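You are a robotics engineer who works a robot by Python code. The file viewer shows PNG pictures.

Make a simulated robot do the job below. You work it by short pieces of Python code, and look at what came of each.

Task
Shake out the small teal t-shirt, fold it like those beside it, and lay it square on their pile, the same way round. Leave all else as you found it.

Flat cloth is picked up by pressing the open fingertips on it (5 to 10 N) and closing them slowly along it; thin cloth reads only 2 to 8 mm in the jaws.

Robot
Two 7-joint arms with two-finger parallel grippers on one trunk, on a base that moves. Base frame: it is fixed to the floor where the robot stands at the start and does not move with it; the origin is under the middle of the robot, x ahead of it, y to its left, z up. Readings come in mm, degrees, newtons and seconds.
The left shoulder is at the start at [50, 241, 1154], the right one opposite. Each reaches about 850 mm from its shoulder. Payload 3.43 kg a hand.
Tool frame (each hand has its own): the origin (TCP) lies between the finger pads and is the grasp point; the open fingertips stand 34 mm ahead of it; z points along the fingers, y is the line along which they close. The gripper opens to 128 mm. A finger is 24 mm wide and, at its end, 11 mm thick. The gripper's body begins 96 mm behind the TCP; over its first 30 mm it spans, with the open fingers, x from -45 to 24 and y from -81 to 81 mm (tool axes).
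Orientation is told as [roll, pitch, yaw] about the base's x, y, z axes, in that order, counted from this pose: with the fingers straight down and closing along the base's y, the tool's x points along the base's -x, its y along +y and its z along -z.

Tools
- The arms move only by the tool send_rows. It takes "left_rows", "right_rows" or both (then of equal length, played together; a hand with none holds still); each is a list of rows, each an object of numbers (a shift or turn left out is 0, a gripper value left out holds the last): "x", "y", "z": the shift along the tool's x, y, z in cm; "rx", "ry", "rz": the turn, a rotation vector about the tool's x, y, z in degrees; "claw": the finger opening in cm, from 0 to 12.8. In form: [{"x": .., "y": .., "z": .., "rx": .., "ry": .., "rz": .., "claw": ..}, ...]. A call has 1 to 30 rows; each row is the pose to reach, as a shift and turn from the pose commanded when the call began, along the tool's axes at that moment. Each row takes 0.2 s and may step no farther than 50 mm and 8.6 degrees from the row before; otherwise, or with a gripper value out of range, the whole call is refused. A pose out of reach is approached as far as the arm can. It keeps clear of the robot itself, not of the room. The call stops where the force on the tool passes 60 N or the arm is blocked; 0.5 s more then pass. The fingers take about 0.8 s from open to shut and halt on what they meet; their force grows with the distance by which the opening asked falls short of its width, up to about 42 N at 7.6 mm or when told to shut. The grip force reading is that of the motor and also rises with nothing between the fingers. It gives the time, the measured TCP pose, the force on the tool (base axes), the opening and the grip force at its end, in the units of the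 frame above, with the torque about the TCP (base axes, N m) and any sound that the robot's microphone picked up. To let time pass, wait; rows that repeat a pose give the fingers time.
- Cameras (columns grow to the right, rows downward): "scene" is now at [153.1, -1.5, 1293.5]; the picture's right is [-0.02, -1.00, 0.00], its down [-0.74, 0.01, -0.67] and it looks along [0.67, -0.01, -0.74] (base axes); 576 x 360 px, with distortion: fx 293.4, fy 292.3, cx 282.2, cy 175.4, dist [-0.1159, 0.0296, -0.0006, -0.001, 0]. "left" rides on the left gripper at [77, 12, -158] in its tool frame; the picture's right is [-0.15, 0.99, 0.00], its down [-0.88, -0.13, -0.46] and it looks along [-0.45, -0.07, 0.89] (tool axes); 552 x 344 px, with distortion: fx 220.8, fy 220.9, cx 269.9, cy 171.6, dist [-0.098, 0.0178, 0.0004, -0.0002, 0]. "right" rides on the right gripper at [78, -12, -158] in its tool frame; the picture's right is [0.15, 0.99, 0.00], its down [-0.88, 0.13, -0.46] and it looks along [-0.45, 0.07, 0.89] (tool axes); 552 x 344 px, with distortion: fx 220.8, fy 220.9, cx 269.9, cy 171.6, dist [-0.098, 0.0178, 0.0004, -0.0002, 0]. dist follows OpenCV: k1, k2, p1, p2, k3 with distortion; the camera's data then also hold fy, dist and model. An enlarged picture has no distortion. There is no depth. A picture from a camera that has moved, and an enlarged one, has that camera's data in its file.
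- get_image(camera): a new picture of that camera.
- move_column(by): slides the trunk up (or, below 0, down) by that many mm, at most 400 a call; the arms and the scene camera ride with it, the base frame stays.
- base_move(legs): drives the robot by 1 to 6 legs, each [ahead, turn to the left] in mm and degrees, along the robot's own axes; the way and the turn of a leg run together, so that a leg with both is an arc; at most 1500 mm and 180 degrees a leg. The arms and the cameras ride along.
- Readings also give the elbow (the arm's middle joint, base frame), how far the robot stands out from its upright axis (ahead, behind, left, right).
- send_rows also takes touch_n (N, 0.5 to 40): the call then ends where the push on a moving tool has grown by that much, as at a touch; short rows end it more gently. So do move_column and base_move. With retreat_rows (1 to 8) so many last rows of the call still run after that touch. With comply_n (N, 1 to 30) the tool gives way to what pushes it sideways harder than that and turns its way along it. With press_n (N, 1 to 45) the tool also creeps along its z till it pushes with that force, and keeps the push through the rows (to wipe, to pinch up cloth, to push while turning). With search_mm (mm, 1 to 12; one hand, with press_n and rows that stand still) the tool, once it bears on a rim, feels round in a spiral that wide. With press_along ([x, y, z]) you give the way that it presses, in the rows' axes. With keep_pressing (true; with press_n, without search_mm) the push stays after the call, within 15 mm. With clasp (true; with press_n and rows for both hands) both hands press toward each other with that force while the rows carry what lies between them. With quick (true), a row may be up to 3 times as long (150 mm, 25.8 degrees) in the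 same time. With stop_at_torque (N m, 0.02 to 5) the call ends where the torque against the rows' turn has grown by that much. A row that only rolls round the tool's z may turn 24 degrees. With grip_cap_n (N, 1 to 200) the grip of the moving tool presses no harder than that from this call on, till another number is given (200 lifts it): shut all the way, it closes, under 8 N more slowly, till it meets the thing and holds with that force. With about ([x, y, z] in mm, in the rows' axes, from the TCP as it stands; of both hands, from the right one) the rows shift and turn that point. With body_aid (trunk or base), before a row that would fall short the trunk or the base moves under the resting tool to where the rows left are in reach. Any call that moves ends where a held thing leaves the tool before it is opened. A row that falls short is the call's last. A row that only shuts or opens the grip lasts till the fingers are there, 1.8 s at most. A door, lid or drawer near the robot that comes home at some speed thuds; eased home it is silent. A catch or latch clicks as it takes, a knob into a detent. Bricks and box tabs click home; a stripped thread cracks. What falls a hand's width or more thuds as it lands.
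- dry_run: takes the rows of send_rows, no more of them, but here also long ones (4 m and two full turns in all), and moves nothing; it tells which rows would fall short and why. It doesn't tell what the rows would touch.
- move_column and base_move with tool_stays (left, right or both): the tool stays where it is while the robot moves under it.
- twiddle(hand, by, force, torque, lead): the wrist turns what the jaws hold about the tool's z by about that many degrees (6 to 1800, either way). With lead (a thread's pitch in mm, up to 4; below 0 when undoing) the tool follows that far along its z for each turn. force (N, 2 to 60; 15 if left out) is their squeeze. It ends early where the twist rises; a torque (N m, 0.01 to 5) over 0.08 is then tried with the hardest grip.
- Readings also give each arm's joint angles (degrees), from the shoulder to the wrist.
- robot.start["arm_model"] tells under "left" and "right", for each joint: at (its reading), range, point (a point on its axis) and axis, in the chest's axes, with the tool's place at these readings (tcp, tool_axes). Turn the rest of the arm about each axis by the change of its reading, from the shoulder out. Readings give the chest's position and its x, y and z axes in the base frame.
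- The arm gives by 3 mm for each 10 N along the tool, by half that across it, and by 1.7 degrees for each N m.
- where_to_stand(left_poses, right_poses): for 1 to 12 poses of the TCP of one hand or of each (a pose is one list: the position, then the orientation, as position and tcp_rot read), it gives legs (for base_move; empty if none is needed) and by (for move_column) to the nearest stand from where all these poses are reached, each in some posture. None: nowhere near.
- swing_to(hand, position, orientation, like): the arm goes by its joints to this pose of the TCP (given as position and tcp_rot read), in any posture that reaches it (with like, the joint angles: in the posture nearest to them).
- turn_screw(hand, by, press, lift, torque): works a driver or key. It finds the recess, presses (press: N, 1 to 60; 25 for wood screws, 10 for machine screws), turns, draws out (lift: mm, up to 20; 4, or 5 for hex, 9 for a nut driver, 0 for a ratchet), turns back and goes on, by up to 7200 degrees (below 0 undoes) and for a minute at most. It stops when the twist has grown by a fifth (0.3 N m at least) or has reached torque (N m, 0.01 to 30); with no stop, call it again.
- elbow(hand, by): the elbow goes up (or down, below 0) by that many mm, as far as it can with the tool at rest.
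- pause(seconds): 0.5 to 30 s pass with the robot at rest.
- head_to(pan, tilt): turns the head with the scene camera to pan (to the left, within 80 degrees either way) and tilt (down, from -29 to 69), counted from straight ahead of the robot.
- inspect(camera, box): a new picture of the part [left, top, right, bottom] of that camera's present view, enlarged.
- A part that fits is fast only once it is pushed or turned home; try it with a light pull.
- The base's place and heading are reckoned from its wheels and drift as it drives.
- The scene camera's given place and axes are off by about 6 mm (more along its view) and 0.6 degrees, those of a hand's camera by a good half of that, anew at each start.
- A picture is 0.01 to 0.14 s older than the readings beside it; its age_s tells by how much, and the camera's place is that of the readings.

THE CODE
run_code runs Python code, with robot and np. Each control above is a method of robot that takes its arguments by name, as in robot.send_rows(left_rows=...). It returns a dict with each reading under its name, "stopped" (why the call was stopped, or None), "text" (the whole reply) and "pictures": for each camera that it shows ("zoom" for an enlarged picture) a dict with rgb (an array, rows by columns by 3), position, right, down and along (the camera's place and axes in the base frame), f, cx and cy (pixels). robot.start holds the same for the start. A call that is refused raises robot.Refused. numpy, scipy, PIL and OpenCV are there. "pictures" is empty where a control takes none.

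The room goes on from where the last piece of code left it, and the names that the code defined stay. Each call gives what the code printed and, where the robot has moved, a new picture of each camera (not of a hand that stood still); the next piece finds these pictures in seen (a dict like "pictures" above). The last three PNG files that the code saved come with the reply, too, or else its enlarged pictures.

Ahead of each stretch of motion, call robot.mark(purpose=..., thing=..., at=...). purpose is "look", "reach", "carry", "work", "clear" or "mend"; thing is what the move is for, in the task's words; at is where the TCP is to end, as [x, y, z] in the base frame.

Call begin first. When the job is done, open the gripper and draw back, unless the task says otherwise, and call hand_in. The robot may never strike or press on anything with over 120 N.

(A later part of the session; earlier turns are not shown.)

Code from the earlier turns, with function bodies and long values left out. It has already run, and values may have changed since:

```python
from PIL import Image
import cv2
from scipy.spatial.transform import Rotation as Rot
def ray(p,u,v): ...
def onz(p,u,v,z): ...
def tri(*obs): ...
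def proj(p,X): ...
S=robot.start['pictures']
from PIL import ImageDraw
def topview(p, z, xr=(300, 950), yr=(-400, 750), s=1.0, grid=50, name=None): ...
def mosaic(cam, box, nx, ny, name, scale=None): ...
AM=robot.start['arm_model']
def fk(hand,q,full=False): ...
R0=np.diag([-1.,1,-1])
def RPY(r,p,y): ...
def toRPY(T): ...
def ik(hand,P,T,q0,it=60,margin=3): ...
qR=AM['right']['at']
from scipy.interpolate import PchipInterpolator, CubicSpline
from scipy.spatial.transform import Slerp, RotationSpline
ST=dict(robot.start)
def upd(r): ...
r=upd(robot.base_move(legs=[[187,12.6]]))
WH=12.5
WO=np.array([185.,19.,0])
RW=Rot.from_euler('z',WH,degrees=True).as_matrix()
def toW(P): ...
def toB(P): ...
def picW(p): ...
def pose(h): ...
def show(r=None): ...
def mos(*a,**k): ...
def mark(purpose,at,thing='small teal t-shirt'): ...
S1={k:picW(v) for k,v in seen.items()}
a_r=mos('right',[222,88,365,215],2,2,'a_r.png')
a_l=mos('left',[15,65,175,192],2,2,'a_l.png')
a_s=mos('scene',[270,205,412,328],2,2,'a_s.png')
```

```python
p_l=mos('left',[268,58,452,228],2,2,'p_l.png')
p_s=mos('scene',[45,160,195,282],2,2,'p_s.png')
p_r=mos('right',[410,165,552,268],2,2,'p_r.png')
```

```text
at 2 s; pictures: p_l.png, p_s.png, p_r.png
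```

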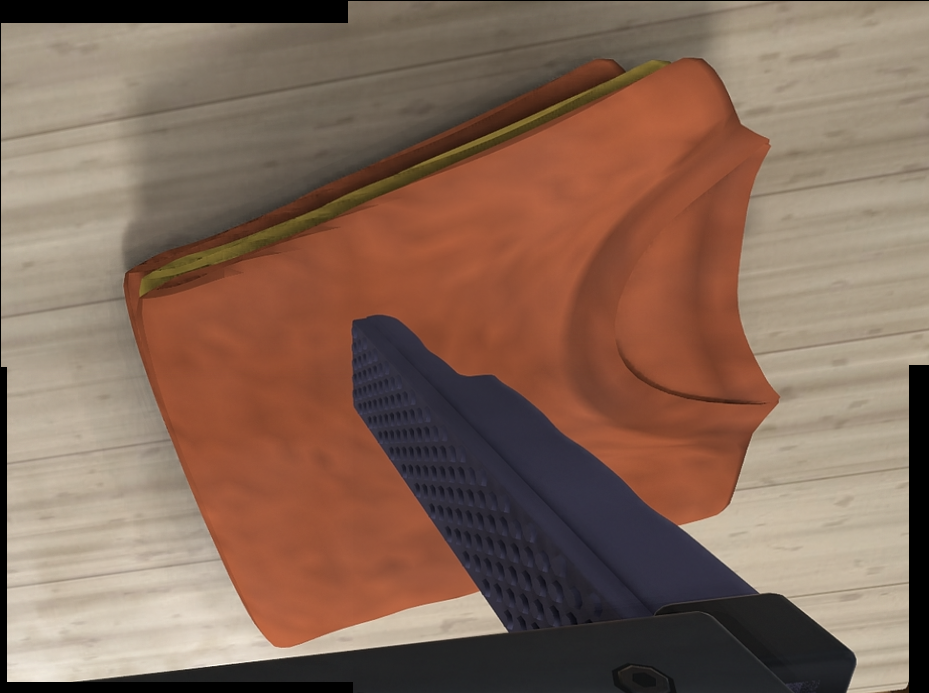

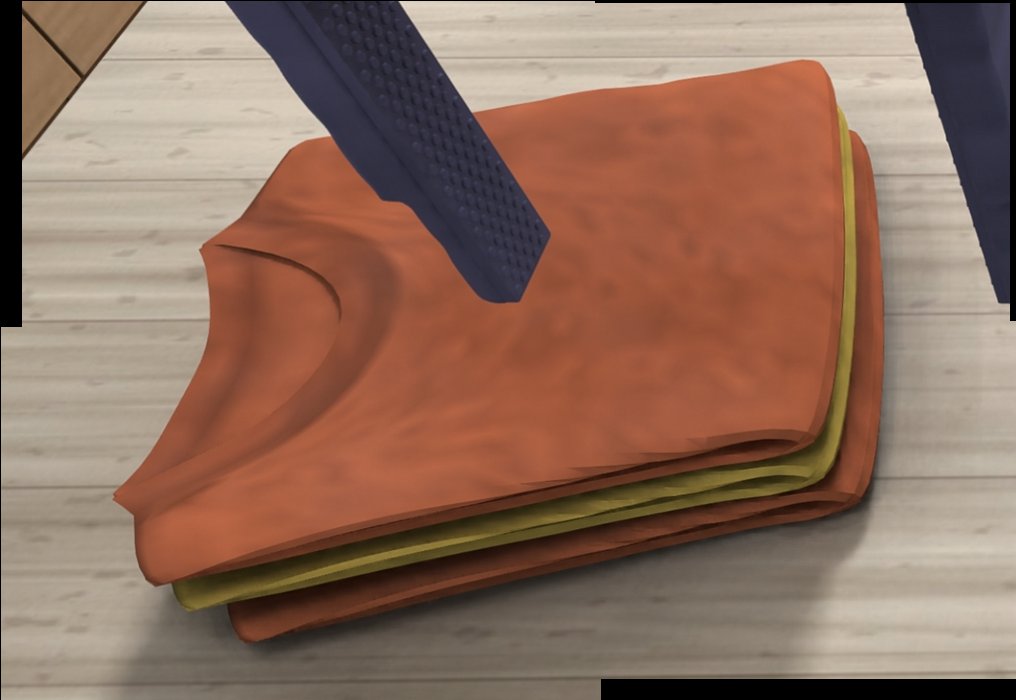

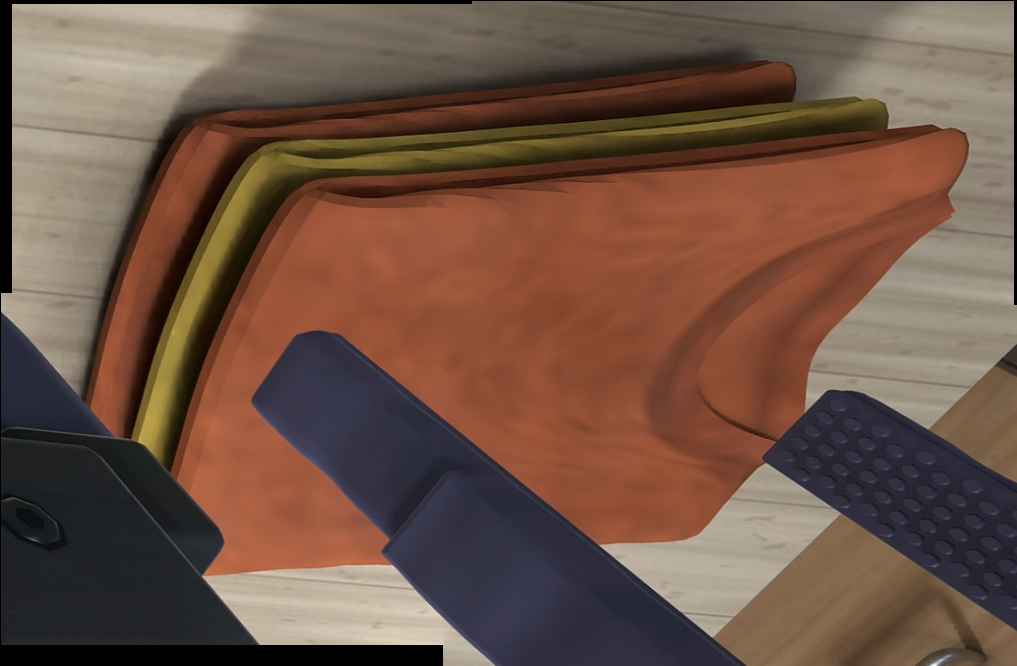

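```python
print('neck near',tri((p_l,769,143),(p_s,114,496),(p_r,953,213)), tri((p_l,769,143),(p_r,953,213)))
print('neck far',tri((p_l,778,400),(p_s,201,249)))
print('shoulder near',tri((p_l,700,60),(p_s,150,580),(p_r,965,135)))
print('shoulder far',tri((p_l,725,512),(p_s,300,143),(p_r,698,536)))
print('fold near',tri((p_l,143,298),(p_s,815,435),(p_r,308,190)))
print('fold far',tri((p_l,280,646),(p_s,818,62)))
print('bottom sh near',tri((p_l,610,60),(p_s,245,641),(p_r,785,62)))
print('bottom fold near',tri((p_l,126,273),(p_s,862,500),(p_r,192,120)))
print('A outer',tri((a_r,289,220),(a_l,108,268),(a_s,773,429)),tri((a_r,289,220),(a_l,108,268)))
print('A inner',tri((a_r,336,193),(a_l,126,251),(a_s,748,455)),tri((a_r,336,193),(a_l,126,251)))
print('B',tri((a_r,330,53),(a_l,205,125),(a_s,742,623)))
print('Bside',tri((a_r,232,116),(a_s,817,538)))
print('cuff top',tri((a_r,305,272),(a_s,748,372),(a_l,105,340)))
print('far right',tri((a_r,128,457),(a_s,792,179),(a_l,313,572)))
print('sleeve?',tri((a_r,328,527),(a_l,344,586)))
print('left tips',tri((a_l,902,431),(a_s,160,238)),tri((a_l,882,338),(a_s,145,328)))
print('table corner',tri((S1['right'],159,40),(S1['scene'],502,352)))
for uv in[(20,146),(400,146),(440,203),(500,351)]: print(onz(S1['scene'],*uv,795))
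print(onz(S1['right'],159,40,795),onz(S1['right'],540,99,795))
```

```text
neck near (array([393.9, 407. , 836.1]), [5.8, 8.1, 2.5]) (array([392. , 398.3, 838.1]), [0.5, 0.5])
neck far (array([471.4, 398.2, 875.1]), [4.8, 4.8])
shoulder near (array([362.4, 372.9, 843.9]), [5.9, 8.0, 2.9])
shoulder far (array([539.3, 412.5, 845.1]), [4.0, 6.0, 3.6])
fold near (array([411.8, 179.9, 845.2]), [3.9, 6.1, 2.6])
fold far (array([563.8, 215.1, 868. ]), [0.2, 0.2])
bottom sh near (array([361.8, 368.6, 798.3]), [5.7, 8.2, 3.0])
bottom fold near (array([412.3, 175. , 800.4]), [4.5, 7.0, 2.9])
A outer (array([ 333.6, -185.7,  849.2]), [7.7, 1.4, 6.8]) (array([ 336.4, -185.1,  852.5]), [4.3, 4.3])
A inner (array([ 326.7, -175.1,  849.8]), [5.2, 2.8, 7.5]) (array([ 329.9, -173.8,  853.5]), [1.0, 1.0])
B (array([ 295.5, -180.3,  802.2]), [5.9, 4.3, 9.4])
Bside (array([ 320.7, -210.7,  789.8]), [6.6, 6.6])
cuff top (array([ 346.8, -179.4,  863. ]), [4.6, 8.4, 4.1])
far right (array([ 438.9, -232.1,  814. ]), [4.9, 7.5, 2.7])
sleeve? (array([ 430.1, -161.7,  866.6]), [0.5, 0.5])
left tips (array([420. ,  -4.1, 804.4]), [3.8, 3.8]) (array([387.1,   1. , 803.5]), [4.6, 4.6])
table corner (array([ 237.2, -383.2,  739.7]), [8.2, 8.2])
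[732.  717.1 795. ]
[ 706.8 -316.5  795. ]
[ 520.5 -353.4  795. ]
[ 224.8 -347.7  795. ]
[ 245.1 -352.5  795. ] [222.9 299.  795. ]
at 2 s; pictures: none, as the robot has not moved
```

```python
from scipy.optimize import least_squares
F1={c:mos(c,[0,0,576 if c=='scene' else 552,360 if c=='scene' else 344],3,3,None) for c in('scene','left','right')}
def rect(p,z,xr,yr,s):
    return np.array(topview(p,z,xr,yr,s,grid=0))
def matches(pa,pb,z,xr,yr,s,tp=24,sr=22,stepm=30,thr=0.75):
    A=rect(pa,z,xr,yr,s);B=rect(pb,z,xr,yr,s)
    def prep(I):
        g=cv2.cvtColor(I,cv2.COLOR_RGB2GRAY).astype(np.float32)
        ok=((I[...,0].astype(int)>I[...,2]+8)&(g>50)&(I[...,1]>0.6*I[...,0])).astype(np.float32)
        return cv2.GaussianBlur(g,(0,0),1.0)-cv2.GaussianBlur(g,(0,0),5),ok
    a,oa=prep(A);b,ob=prep(B);out=[]
    for v in range(tp+sr,a.shape[0]-tp-sr,stepm):
        for u in range(tp+sr,a.shape[1]-tp-sr,stepm):
            if oa[v-tp-6:v+tp+7,u-tp-6:u+tp+7].mean()<0.99 or ob[v-tp-6:v+tp+7,u-tp-6:u+tp+7].mean()<0.97: continue
            t=a[v-tp:v+tp+1,u-tp:u+tp+1]
            c=cv2.matchTemplate(b[v-tp-sr:v+tp+sr+1,u-tp-sr:u+tp+sr+1],t,cv2.TM_CCOEFF_NORMED)
            j,i=np.unravel_index(c.argmax(),c.shape)
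            if c.max()<thr or not(3<i<2*sr-3 and 3<j<2*sr-3):continue
            c2=c.copy();c2[j-3:j+4,i-3:i+4]=-1
            if c2.max()>c.max()-0.025:continue
            dx=0.5*(c[j,i-1]-c[j,i+1])/(c[j,i-1]-2*c[j,i]+c[j,i+1]);dy=0.5*(c[j-1,i]-c[j+1,i])/(c[j-1,i]-2*c[j,i]+c[j+1,i])
            Xa=np.array([xr[1]-v/s,yr[1]-u/s,z]);Xb=np.array([xr[1]-(v+j-sr+dy)/s,yr[1]-(u+i-sr+dx)/s,z])
            out.append((Xa,Xb))
    return out
M={}
for a,b in(('left','right'),('scene','left'),('scene','right')):
    M[a,b,'t']=matches(F1[a],F1[b],795,(220,720),(-370,600),1.0,tp=28,sr=26,stepm=20,thr=0.6)
    M[a,b,'f']=matches(F1[a],F1[b],0,(-200,1800),(-1500,1500),0.35,tp=24,sr=20,stepm=16,thr=0.65)
for k,v in M.items():
    d=np.array([x[1]-x[0] for x in v]) if v else np.zeros((1,3))
    print(k,len(v),np.median(d,0),d.std(0))
```

```text
('left', 'right', 't') 88 [ 1.7 -2.1  0. ] [0.5 2.1 0. ]
('left', 'right', 'f') 0 [0. 0. 0.] [0. 0. 0.]
('scene', 'left', 't') 133 [  4.  -10.5   0. ] [4.7 4.9 0. ]
('scene', 'left', 'f') 0 [0. 0. 0.] [0. 0. 0.]
('scene', 'right', 't') 87 [  7.  -11.9   0. ] [4.4 5.7 0. ]
('scene', 'right', 'f') 29 [ 41.8 -17.5   0. ] [2.3 1.5 0. ]
at 2 s; pictures: 078_zoom.png, 079_zoom.png, 080_zoom.png
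```

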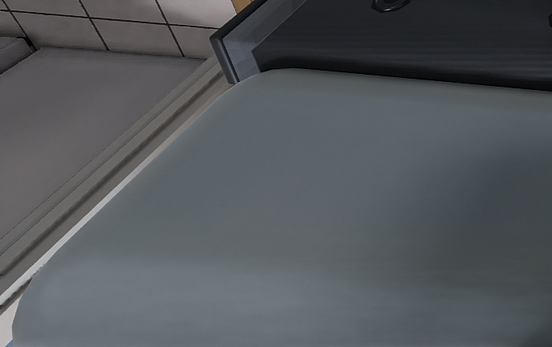

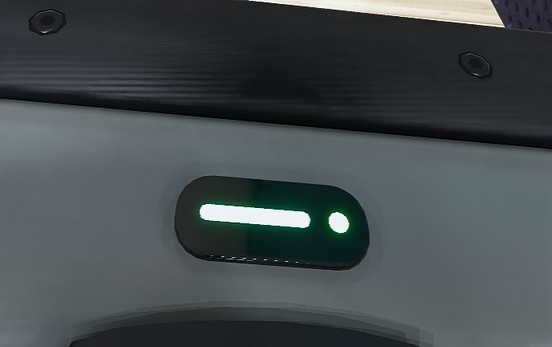

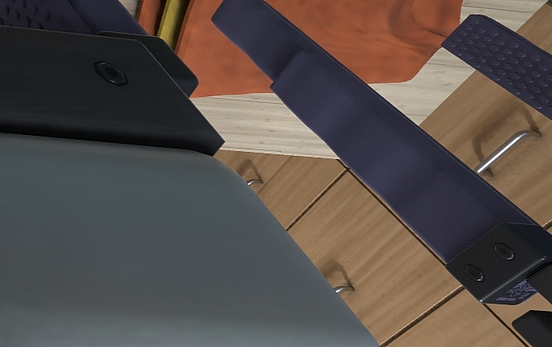

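```python
def adj(p,x):
    C=np.array([p['right'],p['down'],p['along']]).T
    U,_,Vt=np.linalg.svd(C);C=U@Vt
    C2=C@Rot.from_rotvec(np.radians(x[3:])).as_matrix()
    q=dict(p);q['position']=np.array(p['position'])+C@x[:3];q['right'],q['down'],q['along']=C2.T
    return q
def onzs(p,uv,z):
    d=p['along']+np.outer((uv[:,0]-p['cx'])/p['f'],p['right'])+np.outer((uv[:,1]-p['cy'])/p['f'],p['down'])
    return p['position']+d*((z-p['position'][2])/d[:,2])[:,None]
MM={k:(proj(F1[k[0]],np.array([x[0] for x in v])),proj(F1[k[1]],np.array([x[1] for x in v]))) for k,v in M.items() if v}
PL,TL=pose('left');PR,TR=pose('right')
known=[('scene',p_s,(535,268),PL+TL@[0,64,34]),('left',p_l,(353.5,363),PL+TL@[0,64,34]),('right',p_r,(796,425),PL+TL@[0,64,34]),('right',a_r,(652,396),PR+TR@[0,64,34])]
free=[[('left',p_l,769,143),('scene',p_s,114,496),('right',p_r,953,213)],[('right',a_r,128,457),('scene',a_s,792,179),('left',a_l,313,572)],
      [('left',a_l,902,431),('scene',a_s,160,238)],[('left',p_l,778,400),('scene',p_s,201,249)],[('right',a_r,336,193),('left',a_l,126,251),('scene',a_s,748,455)]]
def unpack(x): return dict(scene=x[:6],left=x[6:12],right=x[12:18])
def res(x):
    c=unpack(x);out=[]
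    for (a,b,k),(ua,ub) in MM.items():
        z=795+x[18] if k=='t' else 0
        d=(onzs(adj(F1[a],c[a]),ua,z)-onzs(adj(F1[b],c[b]),ub,z))[:,:2]
        out.append(d.ravel()/(2.0 if k=='t' else 8))
    for cam,p,uv,X in known:
        o,d=ray(adj(p,c[cam]),*uv);e=(X-o)-d*((X-o)@d);out.append(e/1.5)
    for f in free:
        obs=[(adj(p,c[cam]),u,v) for cam,p,u,v in f];X,_=tri(*obs)
        for ob in obs:
            o,d=ray(*ob);out.append(((X-o)-d*((X-o)@d))/1.0)
    out.append(x[:18]/np.array([4,4,6,.5,.5,.5]+[2,2,3,.3,.3,.3]*2))
    return np.concatenate(out)
sol=least_squares(res,np.zeros(19),loss='soft_l1')
CAL=unpack(sol.x);print({k:np.round(v,2).tolist() for k,v in CAL.items()},795+sol.x[18],np.median(np.abs(res(sol.x))))
for cam,p,uv,X in known:
    o,d=ray(adj(p,CAL[cam]),*uv);print(cam,(X-o)-d*((X-o)@d))
def mos(cam,*a,**k): return adj(picW(mosaic(cam,*a,**k)),CAL[cam])
def cur(cam): return adj(picW(robot.get_image(camera=cam)['pictures'][cam]),CAL[cam])
a_r,p_r=adj(a_r,CAL['right']),adj(p_r,CAL['right']);a_l,p_l=adj(a_l,CAL['left']),adj(p_l,CAL['left']);a_s,p_s=adj(a_s,CAL['scene']),adj(p_s,CAL['scene'])
F1={k:adj(v,CAL[k]) for k,v in F1.items()};S1={k:adj(v,CAL[k]) for k,v in S1.items()}
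print('neck near',tri((p_l,769,143),(p_s,114,496),(p_r,953,213)))
print('neck far',tri((p_l,778,400),(p_s,201,249)))
print('shoulder near',tri((p_l,700,60),(p_s,150,580),(p_r,965,135)))
print('shoulder far',tri((p_l,725,512),(p_s,300,143),(p_r,698,536)))
print('fold near',tri((p_l,143,298),(p_s,815,435),(p_r,308,190)))
print('fold far',tri((p_l,280,646),(p_s,818,62)))
print('bottom sh near',tri((p_l,610,60),(p_s,245,641),(p_r,785,62)))
print('bottom fold near',tri((p_l,126,273),(p_s,862,500),(p_r,192,120)))
print('A outer',tri((a_r,289,220),(a_l,108,268),(a_s,773,429)))
print('A inner',tri((a_r,336,193),(a_l,126,251),(a_s,748,455)))
print('B',tri((a_r,330,53),(a_l,205,125),(a_s,742,623)))
print('cuff top',tri((a_r,305,272),(a_s,748,372)))
print('far right',tri((a_r,128,457),(a_s,792,179),(a_l,313,572)))
print('sleeve?',tri((a_r,328,527),(a_l,344,586)))
topview(F1['scene'],795,(200,760),(-400,650),1.0,name='t1.png')
topview(p_l,845,(330,620),(140,460),2.5,name='t2.png')
topview(a_r,840,(270,520),(-260,30),3,name='t3.png')
```

```text
{'scene': [3.69, -1.18, 14.12, 0.28, -0.25, -1.08], 'left': [2.23, 0.29, -0.78, -0.05, -0.26, -0.02], 'right': [0.73, -0.33, -5.09, -0.0, 0.17, 0.32]} 799.1406407392384 0.06892490626969358
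scene [0.3 0.5 0.6]
left [0.3 0.2 0.2]
right [-0.1  0.1  0.1]
right [-0.5 -0.  -0.2]
neck near (array([389.4, 389.4, 850.9]), [0.3, 0.4, 0.2])
neck far (array([490.3, 419.7, 843.9]), [0.1, 0.1])
shoulder near (array([359.8, 358.1, 857.1]), [0.3, 0.9, 0.6])
shoulder far (array([528.9, 396.4, 858.6]), [1.1, 0.9, 0.7])
fold near (array([410.6, 176.4, 851.9]), [0.7, 1.0, 1.1])
fold far (array([580.9, 218.6, 849.5]), [0.2, 0.2])
bottom sh near (array([359.6, 355.1, 811.8]), [0.5, 0.6, 0.3])
bottom fold near (array([411.3, 171.4, 807.9]), [0.8, 0.3, 0.7])
A outer (array([ 335.5, -183.5,  855.2]), [2.8, 3.8, 1.0])
A inner (array([ 328.6, -172.9,  855.9]), [0.6, 0.6, 1.1])
B (array([ 298. , -178.1,  809.8]), [0.2, 0.4, 0.6])
cuff top (array([ 350.6, -178. ,  862. ]), [0.0, 0.0])
far right (array([ 440.3, -229.6,  819.4]), [0.2, 0.3, 0.1])
sleeve? (array([ 429.2, -160.3,  868.9]), [0.1, 0.1])
at 2 s; pictures: t1.png, t2.png, t3.png
```

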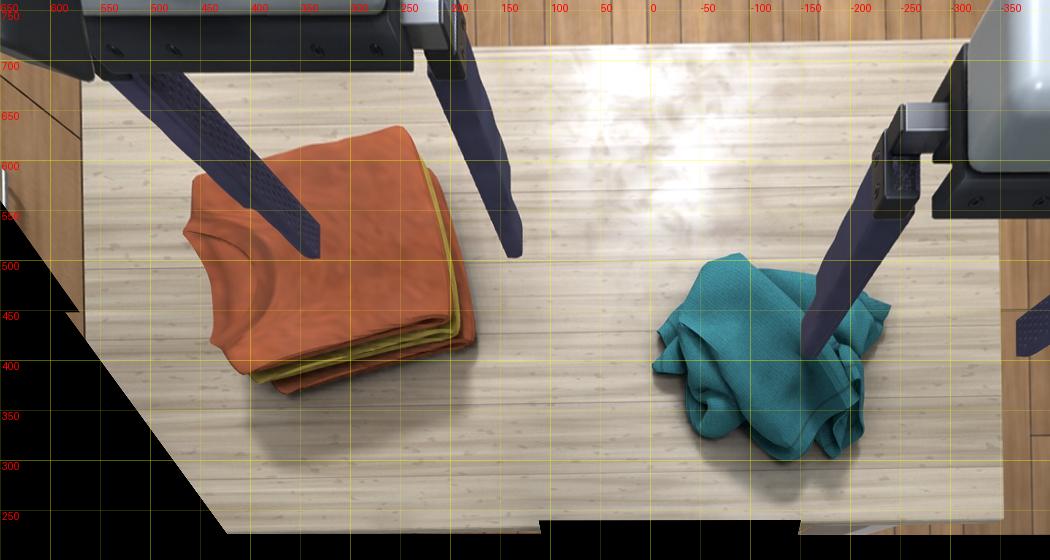

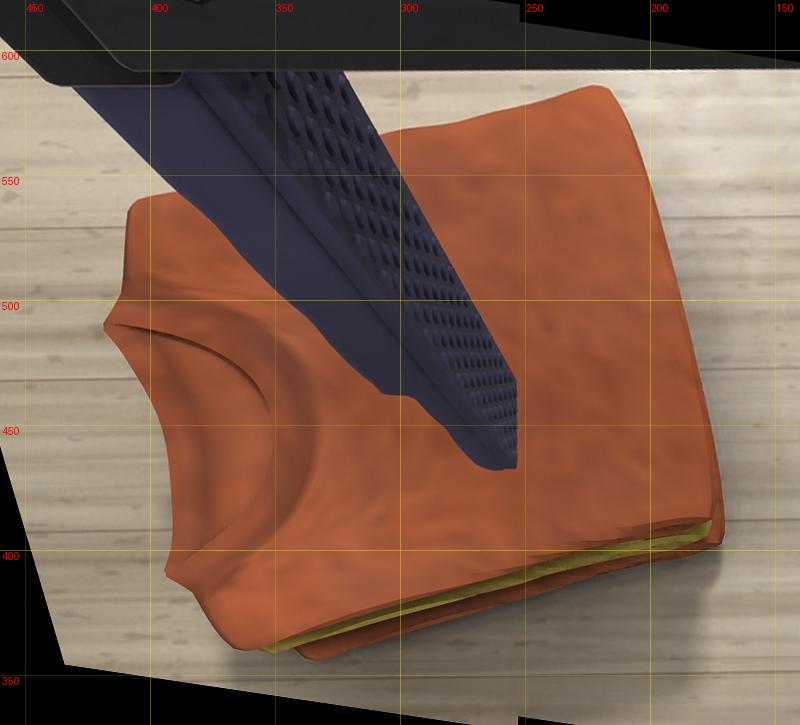

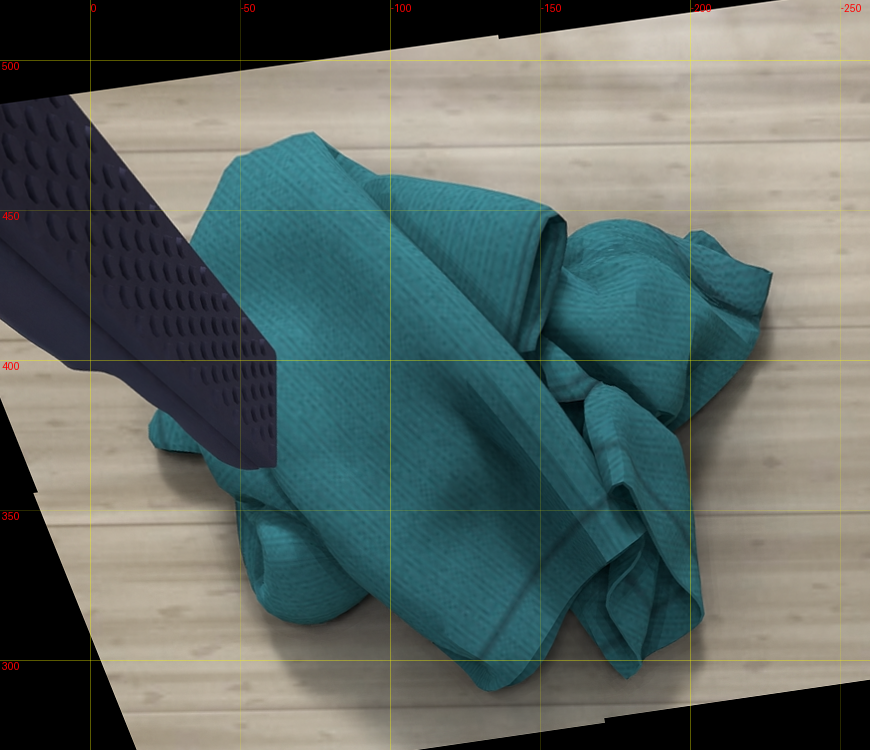

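```python
b_r=mos('right',[244,95,304,155],1,2,None)
b_s=mos('scene',[352,255,408,322],1,2,None)
b_l=mos('left',[18,72,78,132],1,2,None)
for n,p in(('b_r',b_r),('b_s',b_s),('b_l',b_l)):
    Image.fromarray(p['rgb']).point(lambda v:min(255,int(255*(v/160)**0.9))).save(n+'.png');print(p['rgb'].shape,p['f'])
```

```text
(607, 554, 3) 1884.35
(664, 596, 3) 2493.05
(569, 561, 3) 1455.8
at 2 s; pictures: b_r.png, b_s.png, b_l.png
```

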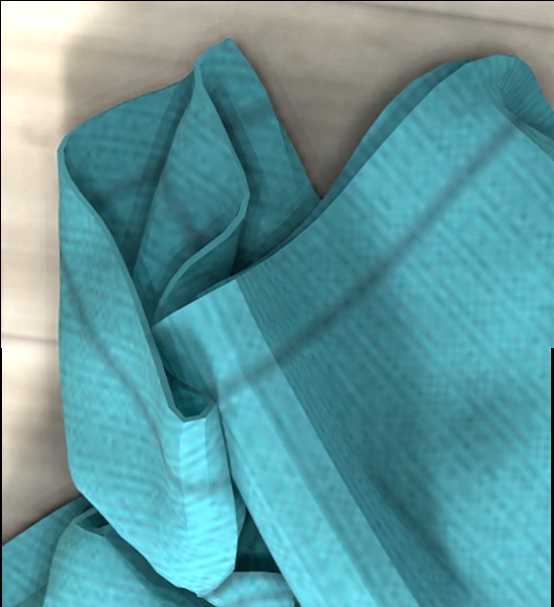

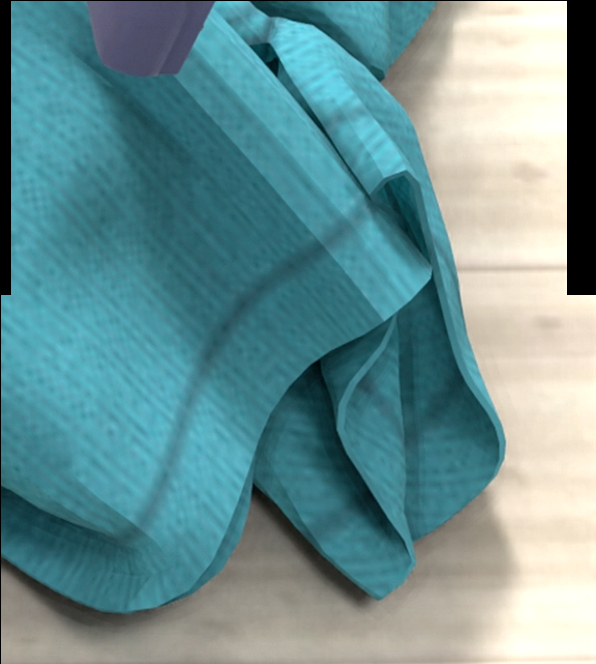

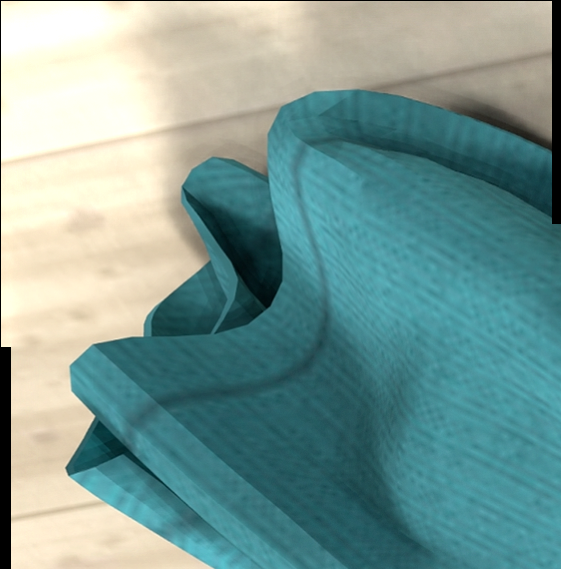

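```python
def curve3(pa,ca,pb,cb):
    # for each point of curve a the best point on polyline b
    cb=np.array(cb,float);d=np.r_[0,np.cumsum(np.linalg.norm(np.diff(cb,axis=0),axis=1))];tt=np.arange(0,d[-1],2.)
    dense=np.c_[np.interp(tt,d,cb[:,0]),np.interp(tt,d,cb[:,1])];out=[]
    for u in ca:
        rs=[tri((pa,*u),(pb,*v)) for v in dense];i=int(np.argmin([r[1][0] for r in rs]));out.append(rs[i])
    return out
es=np.array([.81,.59,0]);et=np.array([-.59,.81,0])
def pr(n,r): print(n,r[0],r[1],'s %.0f t %.0f'%(r[0]@es,r[0]@et))
pr('Aout',tri((b_r,154,325),(b_s,431,269)));pr('Ain',tri((b_r,236,279),(b_s,386,320),(b_l,94,344)))
pr('U left',tri((b_r,213,403),(b_s,372,195)));pr('U top',tri((b_r,182,417),(b_s,408,173),(b_l,67,469)))
pr('stitch on ridge',tri((b_r,283,362),(b_s,320,242),(b_l,155,400)))
pr('inner knee',tri((b_r,245,200),(b_s,340,425),(b_l,237,285)))
for r in curve3(b_r,[(165,305),(190,268),(220,245)],b_s,[(398,305),(388,342),(350,385),(340,425)]):pr('inner',r)
for r in curve3(b_r,[(170,380),(150,330),(125,265),(95,205),(62,150)],b_s,[(412,175),(430,240),(465,370),(503,440)]):pr('outer',r)
for r in curve3(b_r,[(270,255),(305,228),(340,195),(380,145),(420,100),(470,62)],b_s,[(386,320),(320,360),(285,395),(258,450),(235,520),(200,575),(150,605)]):pr('hem',r)
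for r in curve3(b_r,[(330,320),(380,270),(440,200),(480,155),(512,122)],b_s,[(320,242),(250,295),(210,350),(185,430),(160,500),(140,540)]):pr('stitch',r)
```

```text
Aout [ 339.1 -185.   852.3] [0.2, 0.2] s 166 t -350
Ain [ 328.6 -172.8  856.1] [0.3, 0.4, 0.2] s 164 t -334
U left [ 347.7 -173.7  863.1] [0.2, 0.2] s 179 t -346
U top [ 348.9 -178.6  868.7] [0.2, 0.2, 0.3] s 177 t -351
stitch on ridge [ 340.  -163.2  860.7] [0.2, 0.3, 0.4] s 179 t -333
inner knee [ 321.9 -171.9  826.1] [0.3, 0.5, 0.2] s 159 t -329
inner [ 339.3 -183.6  836.9] [0.7, 0.7] s 166 t -349
inner [ 332.3 -180.   838.8] [0.0, 0.0] s 163 t -342
inner [ 327.8 -175.4  838.4] [0.0, 0.0] s 162 t -335
outer [ 344.7 -181.2  864.3] [0.0, 0.0] s 172 t -350
outer [ 339.8 -185.5  854.1] [0.0, 0.0] s 166 t -351
outer [ 333.  -191.1  840.3] [0.0, 0.0] s 157 t -351
outer [ 326.7 -197.8  826.9] [0.0, 0.0] s 148 t -353
outer [ 321.3 -204.7  816.4] [1.2, 1.2] s 139 t -355
hem [ 327.9 -166.7  840. ] [0.0, 0.0] s 167 t -328
hem [ 324.1 -160.9  832.7] [0.0, 0.0] s 168 t -322
hem [ 317.4 -155.9  834.1] [0.0, 0.0] s 165 t -314
hem [ 308.3 -150.4  832.5] [0.0, 0.0] s 161 t -304
hem [ 300.2 -144.9  831.1] [0.0, 0.0] s 158 t -294
hem [ 294.4 -136.   820. ] [0.0, 0.0] s 158 t -284
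stitch [ 337.2 -154.7  841.5] [0.0, 0.0] s 182 t -324
stitch [ 328.5 -147.1  836.6] [0.0, 0.0] s 179 t -313
stitch [ 314.7 -139.4  839.1] [0.0, 0.0] s 173 t -299
stitch [ 306.2 -134.3  840.4] [0.0, 0.0] s 169 t -289
stitch [ 300.1 -130.2  840.5] [0.0, 0.0] s 166 t -282
at 2 s; pictures: none, as the robot has not moved
```

```python
def Rv(axis,deg): 
    a=np.array(axis,float);return Rot.from_rotvec(a/np.linalg.norm(a)*np.radians(deg)).as_matrix()
def plan(paths,step=36,ang=6.5,ease=True,nmin=1,nmax=30,smooth=True):
    # paths: {hand:[(P,T,claw_mm or None),...]} in the table frame, same number of waypoints for each hand
    K=len(next(iter(paths.values())));W={}
    for h,w in paths.items():
        P0,T0=pose(h);Ps=[P0];Ts=[T0];Cs=[CL[h]]
        for x in w:
            Ps.append(Ps[-1] if x[0] is None else np.array(x[0],float));Ts.append(Ts[-1] if x[1] is None else x[1])
            Cs.append(Cs[-1] if len(x)<3 or x[2] is None else x[2])
        W[h]=(np.array(Ps),Rot.from_matrix(np.array(Ts)),np.array(Cs,float))
    seg=np.full(K,0.05)
    for Ps,Rs,Cs in W.values():
        seg=np.maximum(seg,np.linalg.norm(np.diff(Ps,axis=0),axis=1)/step)
        seg=np.maximum(seg,np.degrees((Rs[:-1].inv()*Rs[1:]).magnitude())/ang)
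    t=np.r_[0,np.cumsum(seg)]
    n=max(nmin,int(np.ceil(t[-1]+(1 if ease else 0))))
    u=np.arange(1,n+1)/n
    if ease and n>=4:
        v=np.ones(n);v[0]=0.6;v[-1]=0.4;v[-2]=0.8;u=np.cumsum(v)/v.sum()
    tt=np.minimum(u*t[-1],t[-1]);out={};poses={}
    for h,(Ps,Rs,Cs) in W.items():
        Pi=PchipInterpolator(t,Ps)(tt) if smooth else np.array([np.interp(tt,t,Ps[:,i]) for i in range(3)]).T
        Ti=Slerp(t,Rs)(tt).as_matrix();Ci=np.interp(tt,t,Cs)
        poses[h]=list(zip(Pi,Ti,Ci))
    return poses
def torows(h,ps):
    P0,T0=pose(h);rows=[]
    for P,T,c in ps:
        d=T0.T@(P-P0)/10;rv=np.degrees(Rot.from_matrix(T0.T@T).as_rotvec())
        row=dict(x=d[0],y=d[1],z=d[2],rx=rv[0],ry=rv[1],rz=rv[2])
        if c is not None: row['claw']=min(12.8,max(0,c/10))
        rows.append({k:round(float(v),3) for k,v in row.items()})
    return rows
CL={'left':128.,'right':128.}
def send(poses,**kw):
    n=len(next(iter(poses.values())));r=None
    for i in range(0,n,30):
        args={h+'_rows':torows(h,p[i:i+30]) for h,p in poses.items()}
        r=upd(robot.send_rows(**args,**kw))
        for h,p in poses.items():
            if p[i:i+30][-1][2] is not None: CL[h]=p[i:i+30][-1][2]
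        if r['stopped']:break
    return r
def dry(poses):
    print(len(next(iter(poses.values()))),'rows:',robot.dry_run(**{h+'_rows':torows(h,p[:30]) for h,p in poses.items()})['text'])
def go(paths,kw={},**k):
    r=send(plan(paths,**k),**kw);show(r);return r
up=np.array([0,0,1.])
TA=Rv(es,20)@RPY(0,-50,36)
def tcp_for_finger(C,T,w,side): return C-34*T[:,2]-side*(w/2+5.5)*T[:,1]
def st(s,t,z): return es*s+et*t+up*z
Pent=tcp_for_finger(st(154,-342,839),TA,24,-1);Pfin=tcp_for_finger(st(178,-341,840),TA,24,-1)
Ppre=Pent-25*TA[:,2]+up*12
print(TA,Ppre,Pent,Pfin,toRPY(TA))
for cz in(1154,1225):
    q,e=ik('right',Pent-[0,0,cz],TA,ST['right_joint angles'],it=200);print(cz,q,e)
pp=plan({'right':[(Ppre+[0,0,50],TA,40),(Ppre,TA,24),(Pent,TA),(Pfin,TA)]});dry(pp)
```

```text
[[-0.7 -0.6  0.5]
 [-0.2  0.8  0.6]
 [-0.7  0.3 -0.6]] [ 287.9 -209.9  892.6] [ 300.2 -194.2  865.5] [ 319.  -179.2  866.5] [ 29.5 -46.   13.8]
1154 [  49.2   96.   -96.1  141.  -140.4    5.6 -139.6] 15.267719398050913
1225 [ -36.5   80.6  -17.9  134.2 -161.     8.6 -130.4] 0.06730595759815969
14 rows: right hand would fall short: row 4, 5, 6, 7, 8, 9, 10, 11, 12, 13, 14 (row 4: joint 4 at its end (1 is at the shoulder); short by 9.0 mm and 5.0 degrees; another posture of the arm reaches the last pose; with body_aid the robot looks for a place from which the rows are in reach)
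at 2 s; pictures: scene
```

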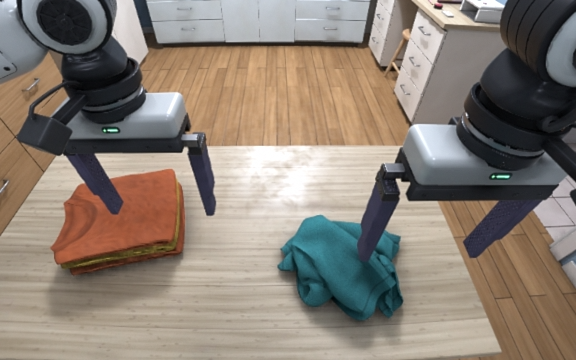

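```python
mark('reach',Ppre)
r=upd(robot.move_column(by=70));show(r)
pp=plan({'right':[(Ppre+[0,0,50],TA,40),(Ppre,TA,24),(Pent,TA),(Pfin,TA)]});dry(pp)
q=np.array(ST['right_joint angles'])
for P,T,c in pp['right']:
    q,e=ik('right',P-toW(ST['chest position']),T,q);print(q,round(e,1),fk('right',q,True)[2][3])
```

```text
stopped: None | t 3.2
left W [ 409.1  163.9 1050.3] [0.  0.  0.1] F [-0.  -1.   0.2] w 128.0 gf 0.1 q [86.5, 41.4, -73.6, 112.4, 93.0, -104.0, 71.1]
right W [ 330.5 -174.1 1070.2] [0.2 0.1 0.1] F [-0.  -0.1 -0.1] w 128.1 gf 0.0 q [78.8, 44.3, -58.8, 128.8, -81.5, 113.0, -96.1]
chest [   1.6    0.5 1221.6] base [188.3, 19.7, 12.4]
14 rows: right hand would fall short: row 4, 5, 6, 7, 8, 9, 10, 11, 12, 13, 14 (row 4: joint 4 at its end (1 is at the shoulder); short by 13.0 mm and 6.0 degrees; another posture of the arm reaches the last pose; with body_aid the robot looks for a place from which the rows are in reach)
[ 77.7  47.9 -57.1 132.6 -82.2 110.4 -98.1] 0.0 [ 267.6 -459.8  -36.5]
[  74.8   53.9  -54.   138.6  -84.1  105.5 -102. ] 0.0 [ 241.9 -482.1  -40.1]
[  71.    59.6  -51.3  141.   -86.   100.  -108.6] 12.0 [ 215.2 -500.6  -43.6]
[  66.    65.8  -48.9  141.   -87.3   92.9 -117.8] 31.3 [ 184.2 -517.6  -45.3]
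[  59.4   74.3  -47.5  141.   -87.9   81.7 -128.9] 47.3 [ 141.3 -535.6  -38.4]
[  52.5   85.2  -49.9  141.   -87.3   65.1 -142.2] 58.1 [  90.5 -548.8  -14.8]
[  48.5   95.3  -59.1  141.   -85.6   45.7 -157.6] 61.4 [  48.1 -551.4   15.4]
[  84.2   99.3 -105.4  141.   -89.3   35.7 -169. ] 56.0 [  18.8 -550.2   -2.2]
[ -32.6  130.8  -27.2  141.   -90.   -28.5 -169. ] 41.5 [ 170.2 -481.9  155.1]
[   9.   103.7  -61.   141.  -109.4   -5.9 -169. ] 20.2 [  50.7 -546.4   57.4]
[  79.8  100.6 -130.9  141.  -130.6    6.1 -156.7] 2.3 [   6.  -548.6   -5.4]
[  89.5   95.4 -144.   136.5 -161.     4.1 -126.8] 10.7 [  32.2 -550.8  -16. ]
[  91.7   90.  -144.   135.  -161.     5.3 -122.1] 24.5 [  62.4 -551.1  -15.8]
[ -11.3   80.2  -40.1  134.  -161.    12.3 -127.3] 0.3 [  52.1 -544.4  -67.1]
at 3 s; pictures: scene, right, left
```

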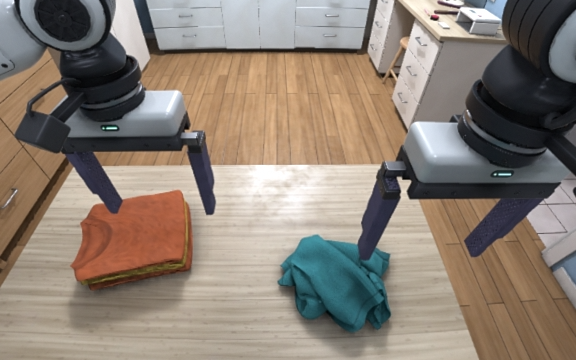

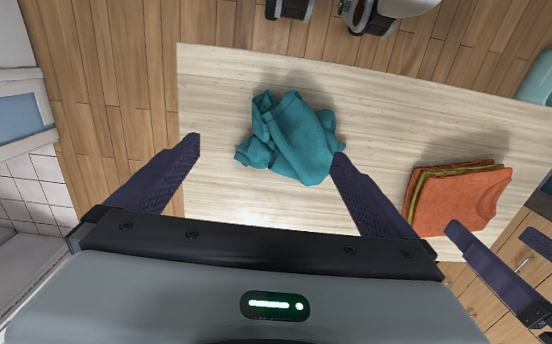

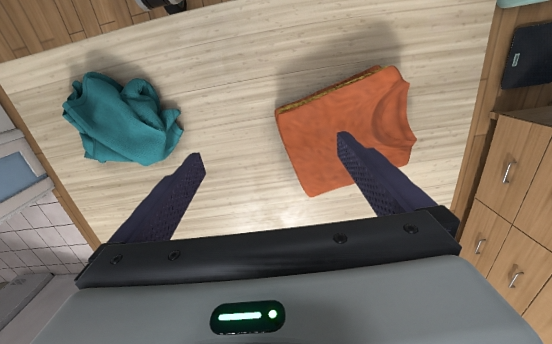

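```python
def chest(): return toW(ST['chest position'])
def sim(poses,verbose=False):
    for h,ps in poses.items():
        q=np.array(ST[h+'_joint angles'],float);worst=0;Q=[]
        Rc=RW.T@np.array(ST['chest axes']).T
        for P,T,c in ps:
            q,e=ik(h,Rc.T@(P-chest()),Rc.T@T,q,margin=2);worst=max(worst,e);Q.append(q)
            if verbose:print(q,round(e,1))
        Q=np.array(Q);print(h,'worst %.1f'%worst,'end',Q[-1],'maxstep',np.abs(np.diff(Q,axis=0)).max() if len(Q)>1 else 0,'q4max',Q[:,3].max())
def dry(poses):
    t=robot.dry_run(**{h+'_rows':torows(h,p[:30]) for h,p in poses.items()})['text']
    print(len(next(iter(poses.values()))),'rows:',t)
for tilt,roll,yaw in((35,20,36),(40,20,36),(45,20,36),(42,25,36),(45,20,45)):
    TA=Rv(es,roll)@RPY(0,-tilt,yaw)
    Pent=tcp_for_finger(st(154,-342,839),TA,24,-1);Pfin=tcp_for_finger(st(179,-341,839),TA,24,-1)
    Ppre=Pent-20*TA[:,2]+up*8
    Tm=Slerp([0,1],Rot.from_matrix([pose('right')[1],TA]))(0.4).as_matrix()
    pp=plan({'right':[([320,-190,955],Tm,70),(Ppre,TA,24),(Pent,TA),(Pfin,TA)]});print(tilt,roll,yaw);sim(pp);dry(pp)
```

```text
35 20 36
right worst 12.4 end [  34.1   79.4  -72.6  134.4 -121.3   31.2 -152.3] maxstep 12.381292362990898 q4max 142.0
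11 rows: right hand would fall short: row 6, 7 (row 6: joint 4 at its end (1 is at the shoulder); short by 13.0 mm and 6.0 degrees; another posture of the arm reaches the last pose; with body_aid the robot looks for a place from which the rows are in reach)
40 20 36
right worst 19.3 end [  33.3   81.6  -77.   134.9 -132.6   22.8 -144.7] maxstep 14.165321423149095 q4max 142.0
11 rows: right hand would fall short: row 4, 5, 6, 7, 8, 9 (row 4: joint 4 at its end (1 is at the shoulder); short by 4.0 mm and 1.0 degrees; another posture of the arm reaches the last pose; with body_aid the robot looks for a place from which the rows are in reach)
45 20 36
right worst 25.2 end [  37.    82.9  -86.2  134.7 -154.9   15.3 -126. ] maxstep 18.32844832649309 q4max 142.0
11 rows: right hand would fall short: row 4, 5, 6, 7, 8, 9, 10, 11 (row 4: joint 4 at its end (1 is at the shoulder); short by 18.0 mm and 5.0 degrees; another posture of the arm reaches the last pose; with body_aid the robot looks for a place from which the rows are in reach)
42 25 36
right worst 14.2 end [  12.7   81.6  -56.5  131.9 -115.2   18.5 -161.1] maxstep 21.469893703418045 q4max 142.0
11 rows: right hand would fall short: row 5, 6, 7, 8 (row 5: joint 4 at its end (1 is at the shoulder); short by 16.0 mm and 7.0 degrees; another posture of the arm reaches the last pose; with body_aid the robot looks for a place from which the rows are in reach)
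45 20 45
right worst 16.8 end [ -64.   108.2    9.1  129.  -107.4   -8.2 -170. ] maxstep 47.11136829937777 q4max 142.0
12 rows: right hand would fall short: row 4, 5, 6, 7, 8, 9, 10, 11 (row 4: joint 4 at its end (1 is at the shoulder); short by 8.0 mm and 2.0 degrees; another posture of the arm reaches the last pose; with body_aid the robot looks for a place from which the rows are in reach)
at 3 s; pictures: scene
```

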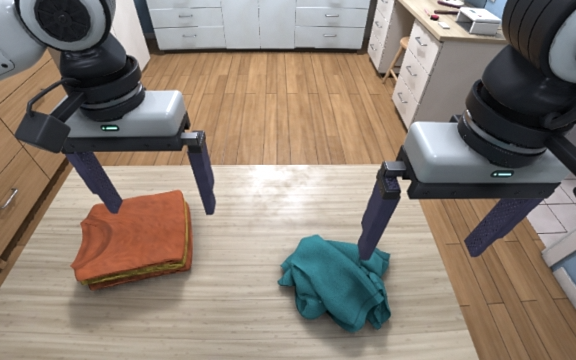

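```python
TA=Rv(es,21)@RPY(0,-39,36)
Pent=tcp_for_finger(st(153,-342,839),TA,24,-1);Pfin=tcp_for_finger(st(179,-341,839),TA,24,-1)
Ppre=Pent-18*TA[:,2]+up*6
def mid(T0,T1,f): return Slerp([0,1],Rot.from_matrix([T0,T1]))(f).as_matrix()
T0=pose('right')[1]
for m in ([330,-215,930],[325,-225,925],[335,-210,925]):
    pp=plan({'right':[([335,-195,985],mid(T0,TA,0.15),80),(m,mid(T0,TA,0.5),40),(Ppre,TA,24),(Pent,TA),(Pfin,TA)]});sim(pp);dry(pp)
    print(np.array([np.r_[P+34*T[:,2]-(c/2+5)*T[:,1],P+34*T[:,2]+(c/2+5)*T[:,1]] for P,T,c in pp['right']])[3:])
```

```text
right worst 2.4 end [  31.7   81.3  -74.1  134.2 -126.3   23.8 -149.6] maxstep 12.354920586844969 q4max 142.0
12 rows: every row is in reach
[[ 344.2 -235.6  921.4  333.3 -162.6  932.3]
 [ 344.9 -233.4  902.9  332.  -175.6  915. ]
 [ 344.  -226.9  889.5  330.1 -181.5  901.6]
 [ 338.5 -220.8  880.9  322.5 -180.7  893.8]
 [ 329.4 -213.5  874.8  312.  -178.6  888. ]
 [ 321.5 -204.9  867.6  303.2 -175.2  880.4]
 [ 320.  -195.1  852.6  301.3 -169.4  864.8]
 [ 332.7 -179.5  839.2  314.1 -153.8  851.4]
 [ 345.9 -170.2  839.2  327.3 -144.5  851.4]]
right worst 1.4 end [  32.    81.3  -74.4  134.2 -126.4   23.8 -149.5] maxstep 13.392574229146788 q4max 142.0
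12 rows: every row is in reach
[[ 343.  -239.6  918.9  332.1 -166.6  929.9]
 [ 341.5 -241.9  898.3  328.6 -184.1  910.3]
 [ 338.7 -236.8  884.7  324.8 -191.4  896.8]
 [ 333.6 -229.5  877.1  317.6 -189.3  890. ]
 [ 326.5 -219.6  872.3  309.1 -184.7  885.4]
 [ 320.8 -207.7  866.5  302.4 -178.   879.3]
 [ 320.  -194.7  852.8  301.3 -169.1  865. ]
 [ 332.7 -179.5  839.2  314.1 -153.8  851.4]
 [ 345.9 -170.2  839.2  327.3 -144.5  851.4]]
right worst 0.2 end [  31.2   81.3  -73.6  134.2 -126.3   23.9 -149.7] maxstep 12.41847236459543 q4max 142.0
12 rows: every row is in reach
[[ 345.2 -233.5  918.9  334.3 -160.5  929.9]
 [ 348.  -229.1  898.3  335.  -171.2  910.3]
 [ 349.6 -221.9  884.7  335.7 -176.5  896.8]
 [ 344.  -216.3  877.1  328.1 -176.2  890. ]
 [ 332.7 -210.1  872.3  315.3 -175.3  885.4]
 [ 322.4 -203.2  866.5  304.1 -173.5  879.3]
 [ 320.  -195.3  852.8  301.3 -169.6  865. ]
 [ 332.7 -179.5  839.2  314.1 -153.8  851.4]
 [ 345.9 -170.2  839.2  327.3 -144.5  851.4]]
at 3 s; pictures: scene
```

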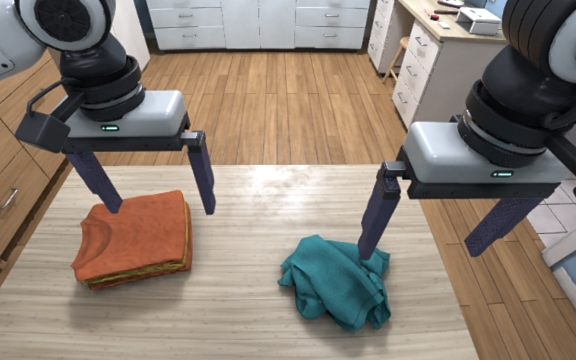

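```python
mark('reach',Pfin)
r=go({'right':[([335,-195,985],mid(T0,TA,0.15),70),([331,-216,928],mid(T0,TA,0.5),30),(Ppre,TA,24)]})
print(Ppre,toRPY(TA))
def bright(p,name,g=170,marks=()):
    I=Image.fromarray(p['rgb']).point(lambda v:min(255,int(255*(v/g)**0.9)));d=ImageDraw.Draw(I)
    for X in marks:
        u,v=proj(p,X)[0];d.ellipse([u-4,v-4,u+4,v+4],outline=(255,0,0),width=2)
    I.save(name)
cr=mos('right',[205,70,335,190],2,2,None)
bright(cr,'cr.png',marks=[[339.1,-185,852.3],[328.6,-172.8,856.1],[348.9,-178.6,868.7],[321.9,-171.9,826.1]])
```

```text
stopped: None | t 5.8
left W [ 409.1  163.8 1050.7] [0.  0.  0.1] F [0.1 0.6 0.1] w 128.0 gf 0.1 q [86.3, 41.4, -73.7, 112.4, 92.8, -103.9, 71.1]
right W [ 298.7 -203.5  888.5] [ 25.9 -36.2  20. ] F [0.8 0.1 0.4] w 24.5 gf 0.0 q [40.3, 91.1, -84.7, 138.6, -120.5, 18.4, -156.1]
chest [   1.1    0.6 1222.5] base [188.3, 19.7, 12.4]
[ 298.2 -204.5  889. ] [ 26.3 -36.   19.8]
at 6 s; pictures: scene, right, cr.png
```

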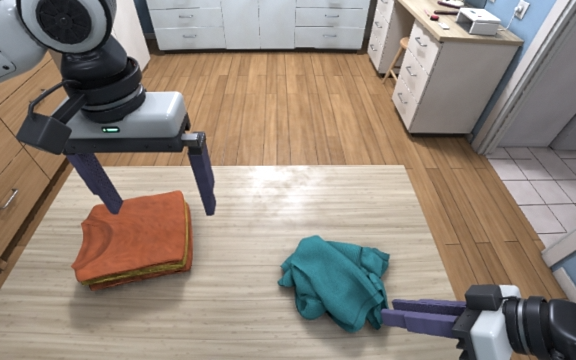

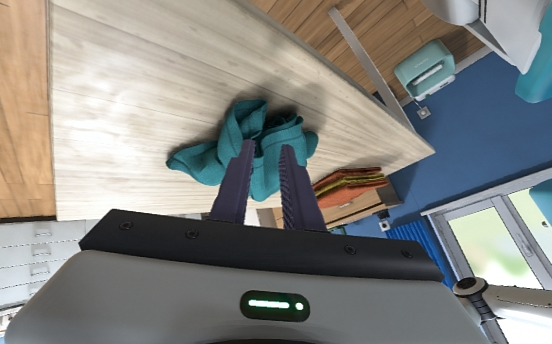

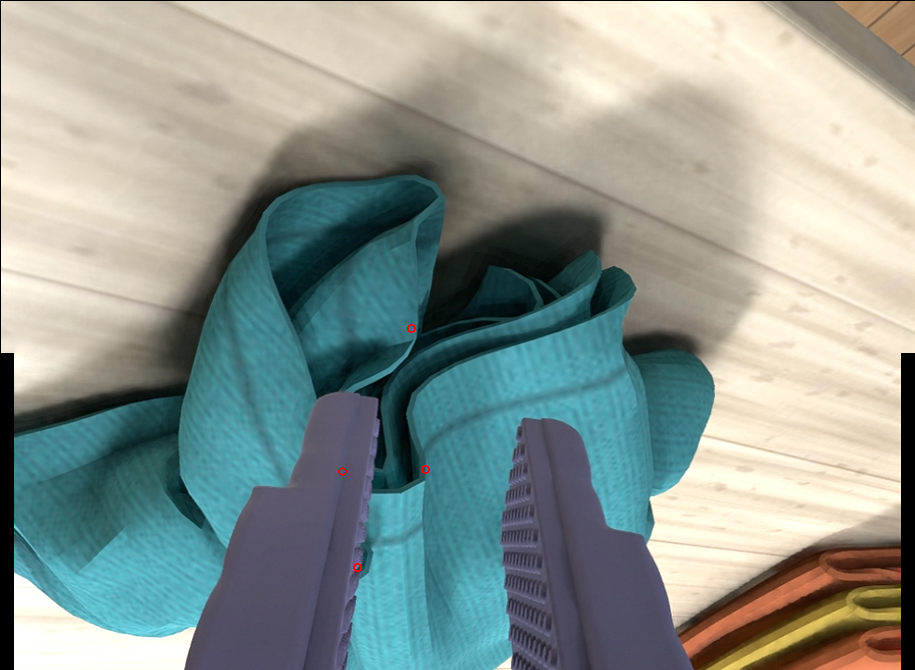

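```python
cr2=mos('right',[240,100,308,168],2,2,None)
bright(cr2,'cr2.png',g=120)
cs2=mos('scene',[345,275,400,335],1,2,None);bright(cs2,'cs2.png',g=140)
```

```text
at 6 s; pictures: cr2.png, cs2.png
```

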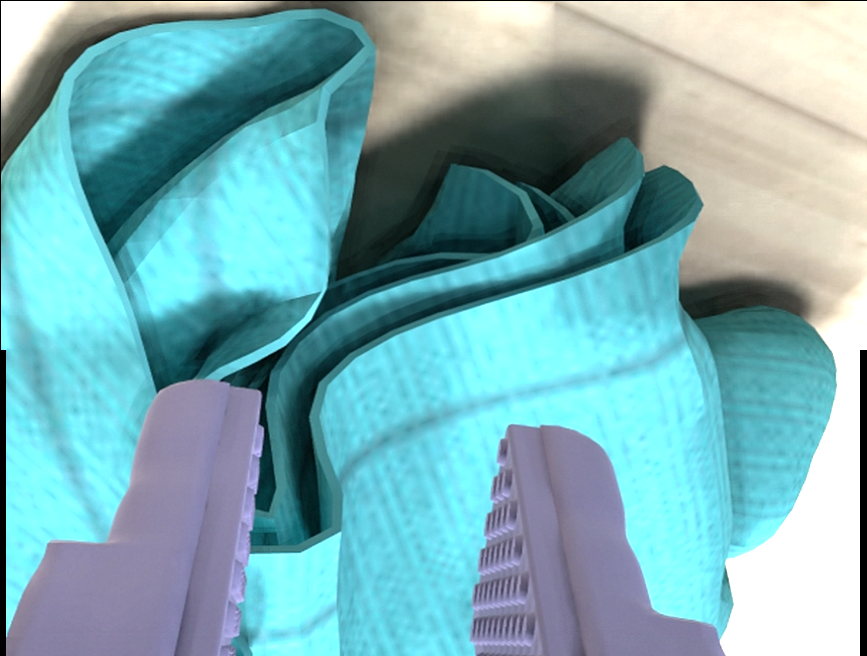

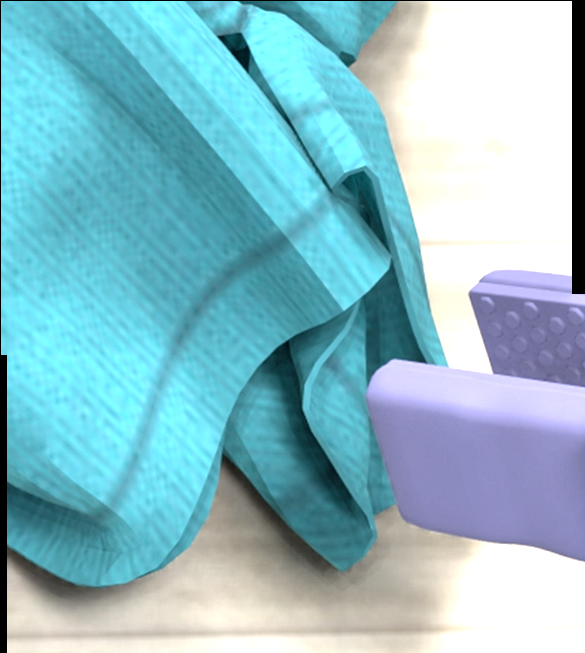

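```python
mark('reach',Pfin)
ps=plan({'right':[(Pent,TA,24),(Pfin,TA)]},step=14)
r=send(ps);show(r)
cr2=mos('right',[225,95,320,185],2,2,None)
bright(cr2,'cr2.png',g=130)
cs2=mos('scene',[335,262,405,335],1,2,None);bright(cs2,'cs2.png',g=150)
```

```text
stopped: None | t 7.2
left W [ 409.   163.7 1050.7] [0.  0.  0.1] F [0.  0.5 0.4] w 128.0 gf 0.0 q [86.3, 41.4, -73.7, 112.4, 92.8, -103.9, 71.1]
right W [ 324.9 -177.9  869.2] [ 26.6 -35.9  19.7] F [-0.6  0.   0.2] w 24.5 gf 0.0 q [40.6, 81.3, -83.4, 133.9, -126.7, 22.6, -148.3]
chest [   1.1    0.6 1222.5] base [188.3, 19.7, 12.4]
at 7 s; pictures: scene, right, cr2.png, cs2.png
```

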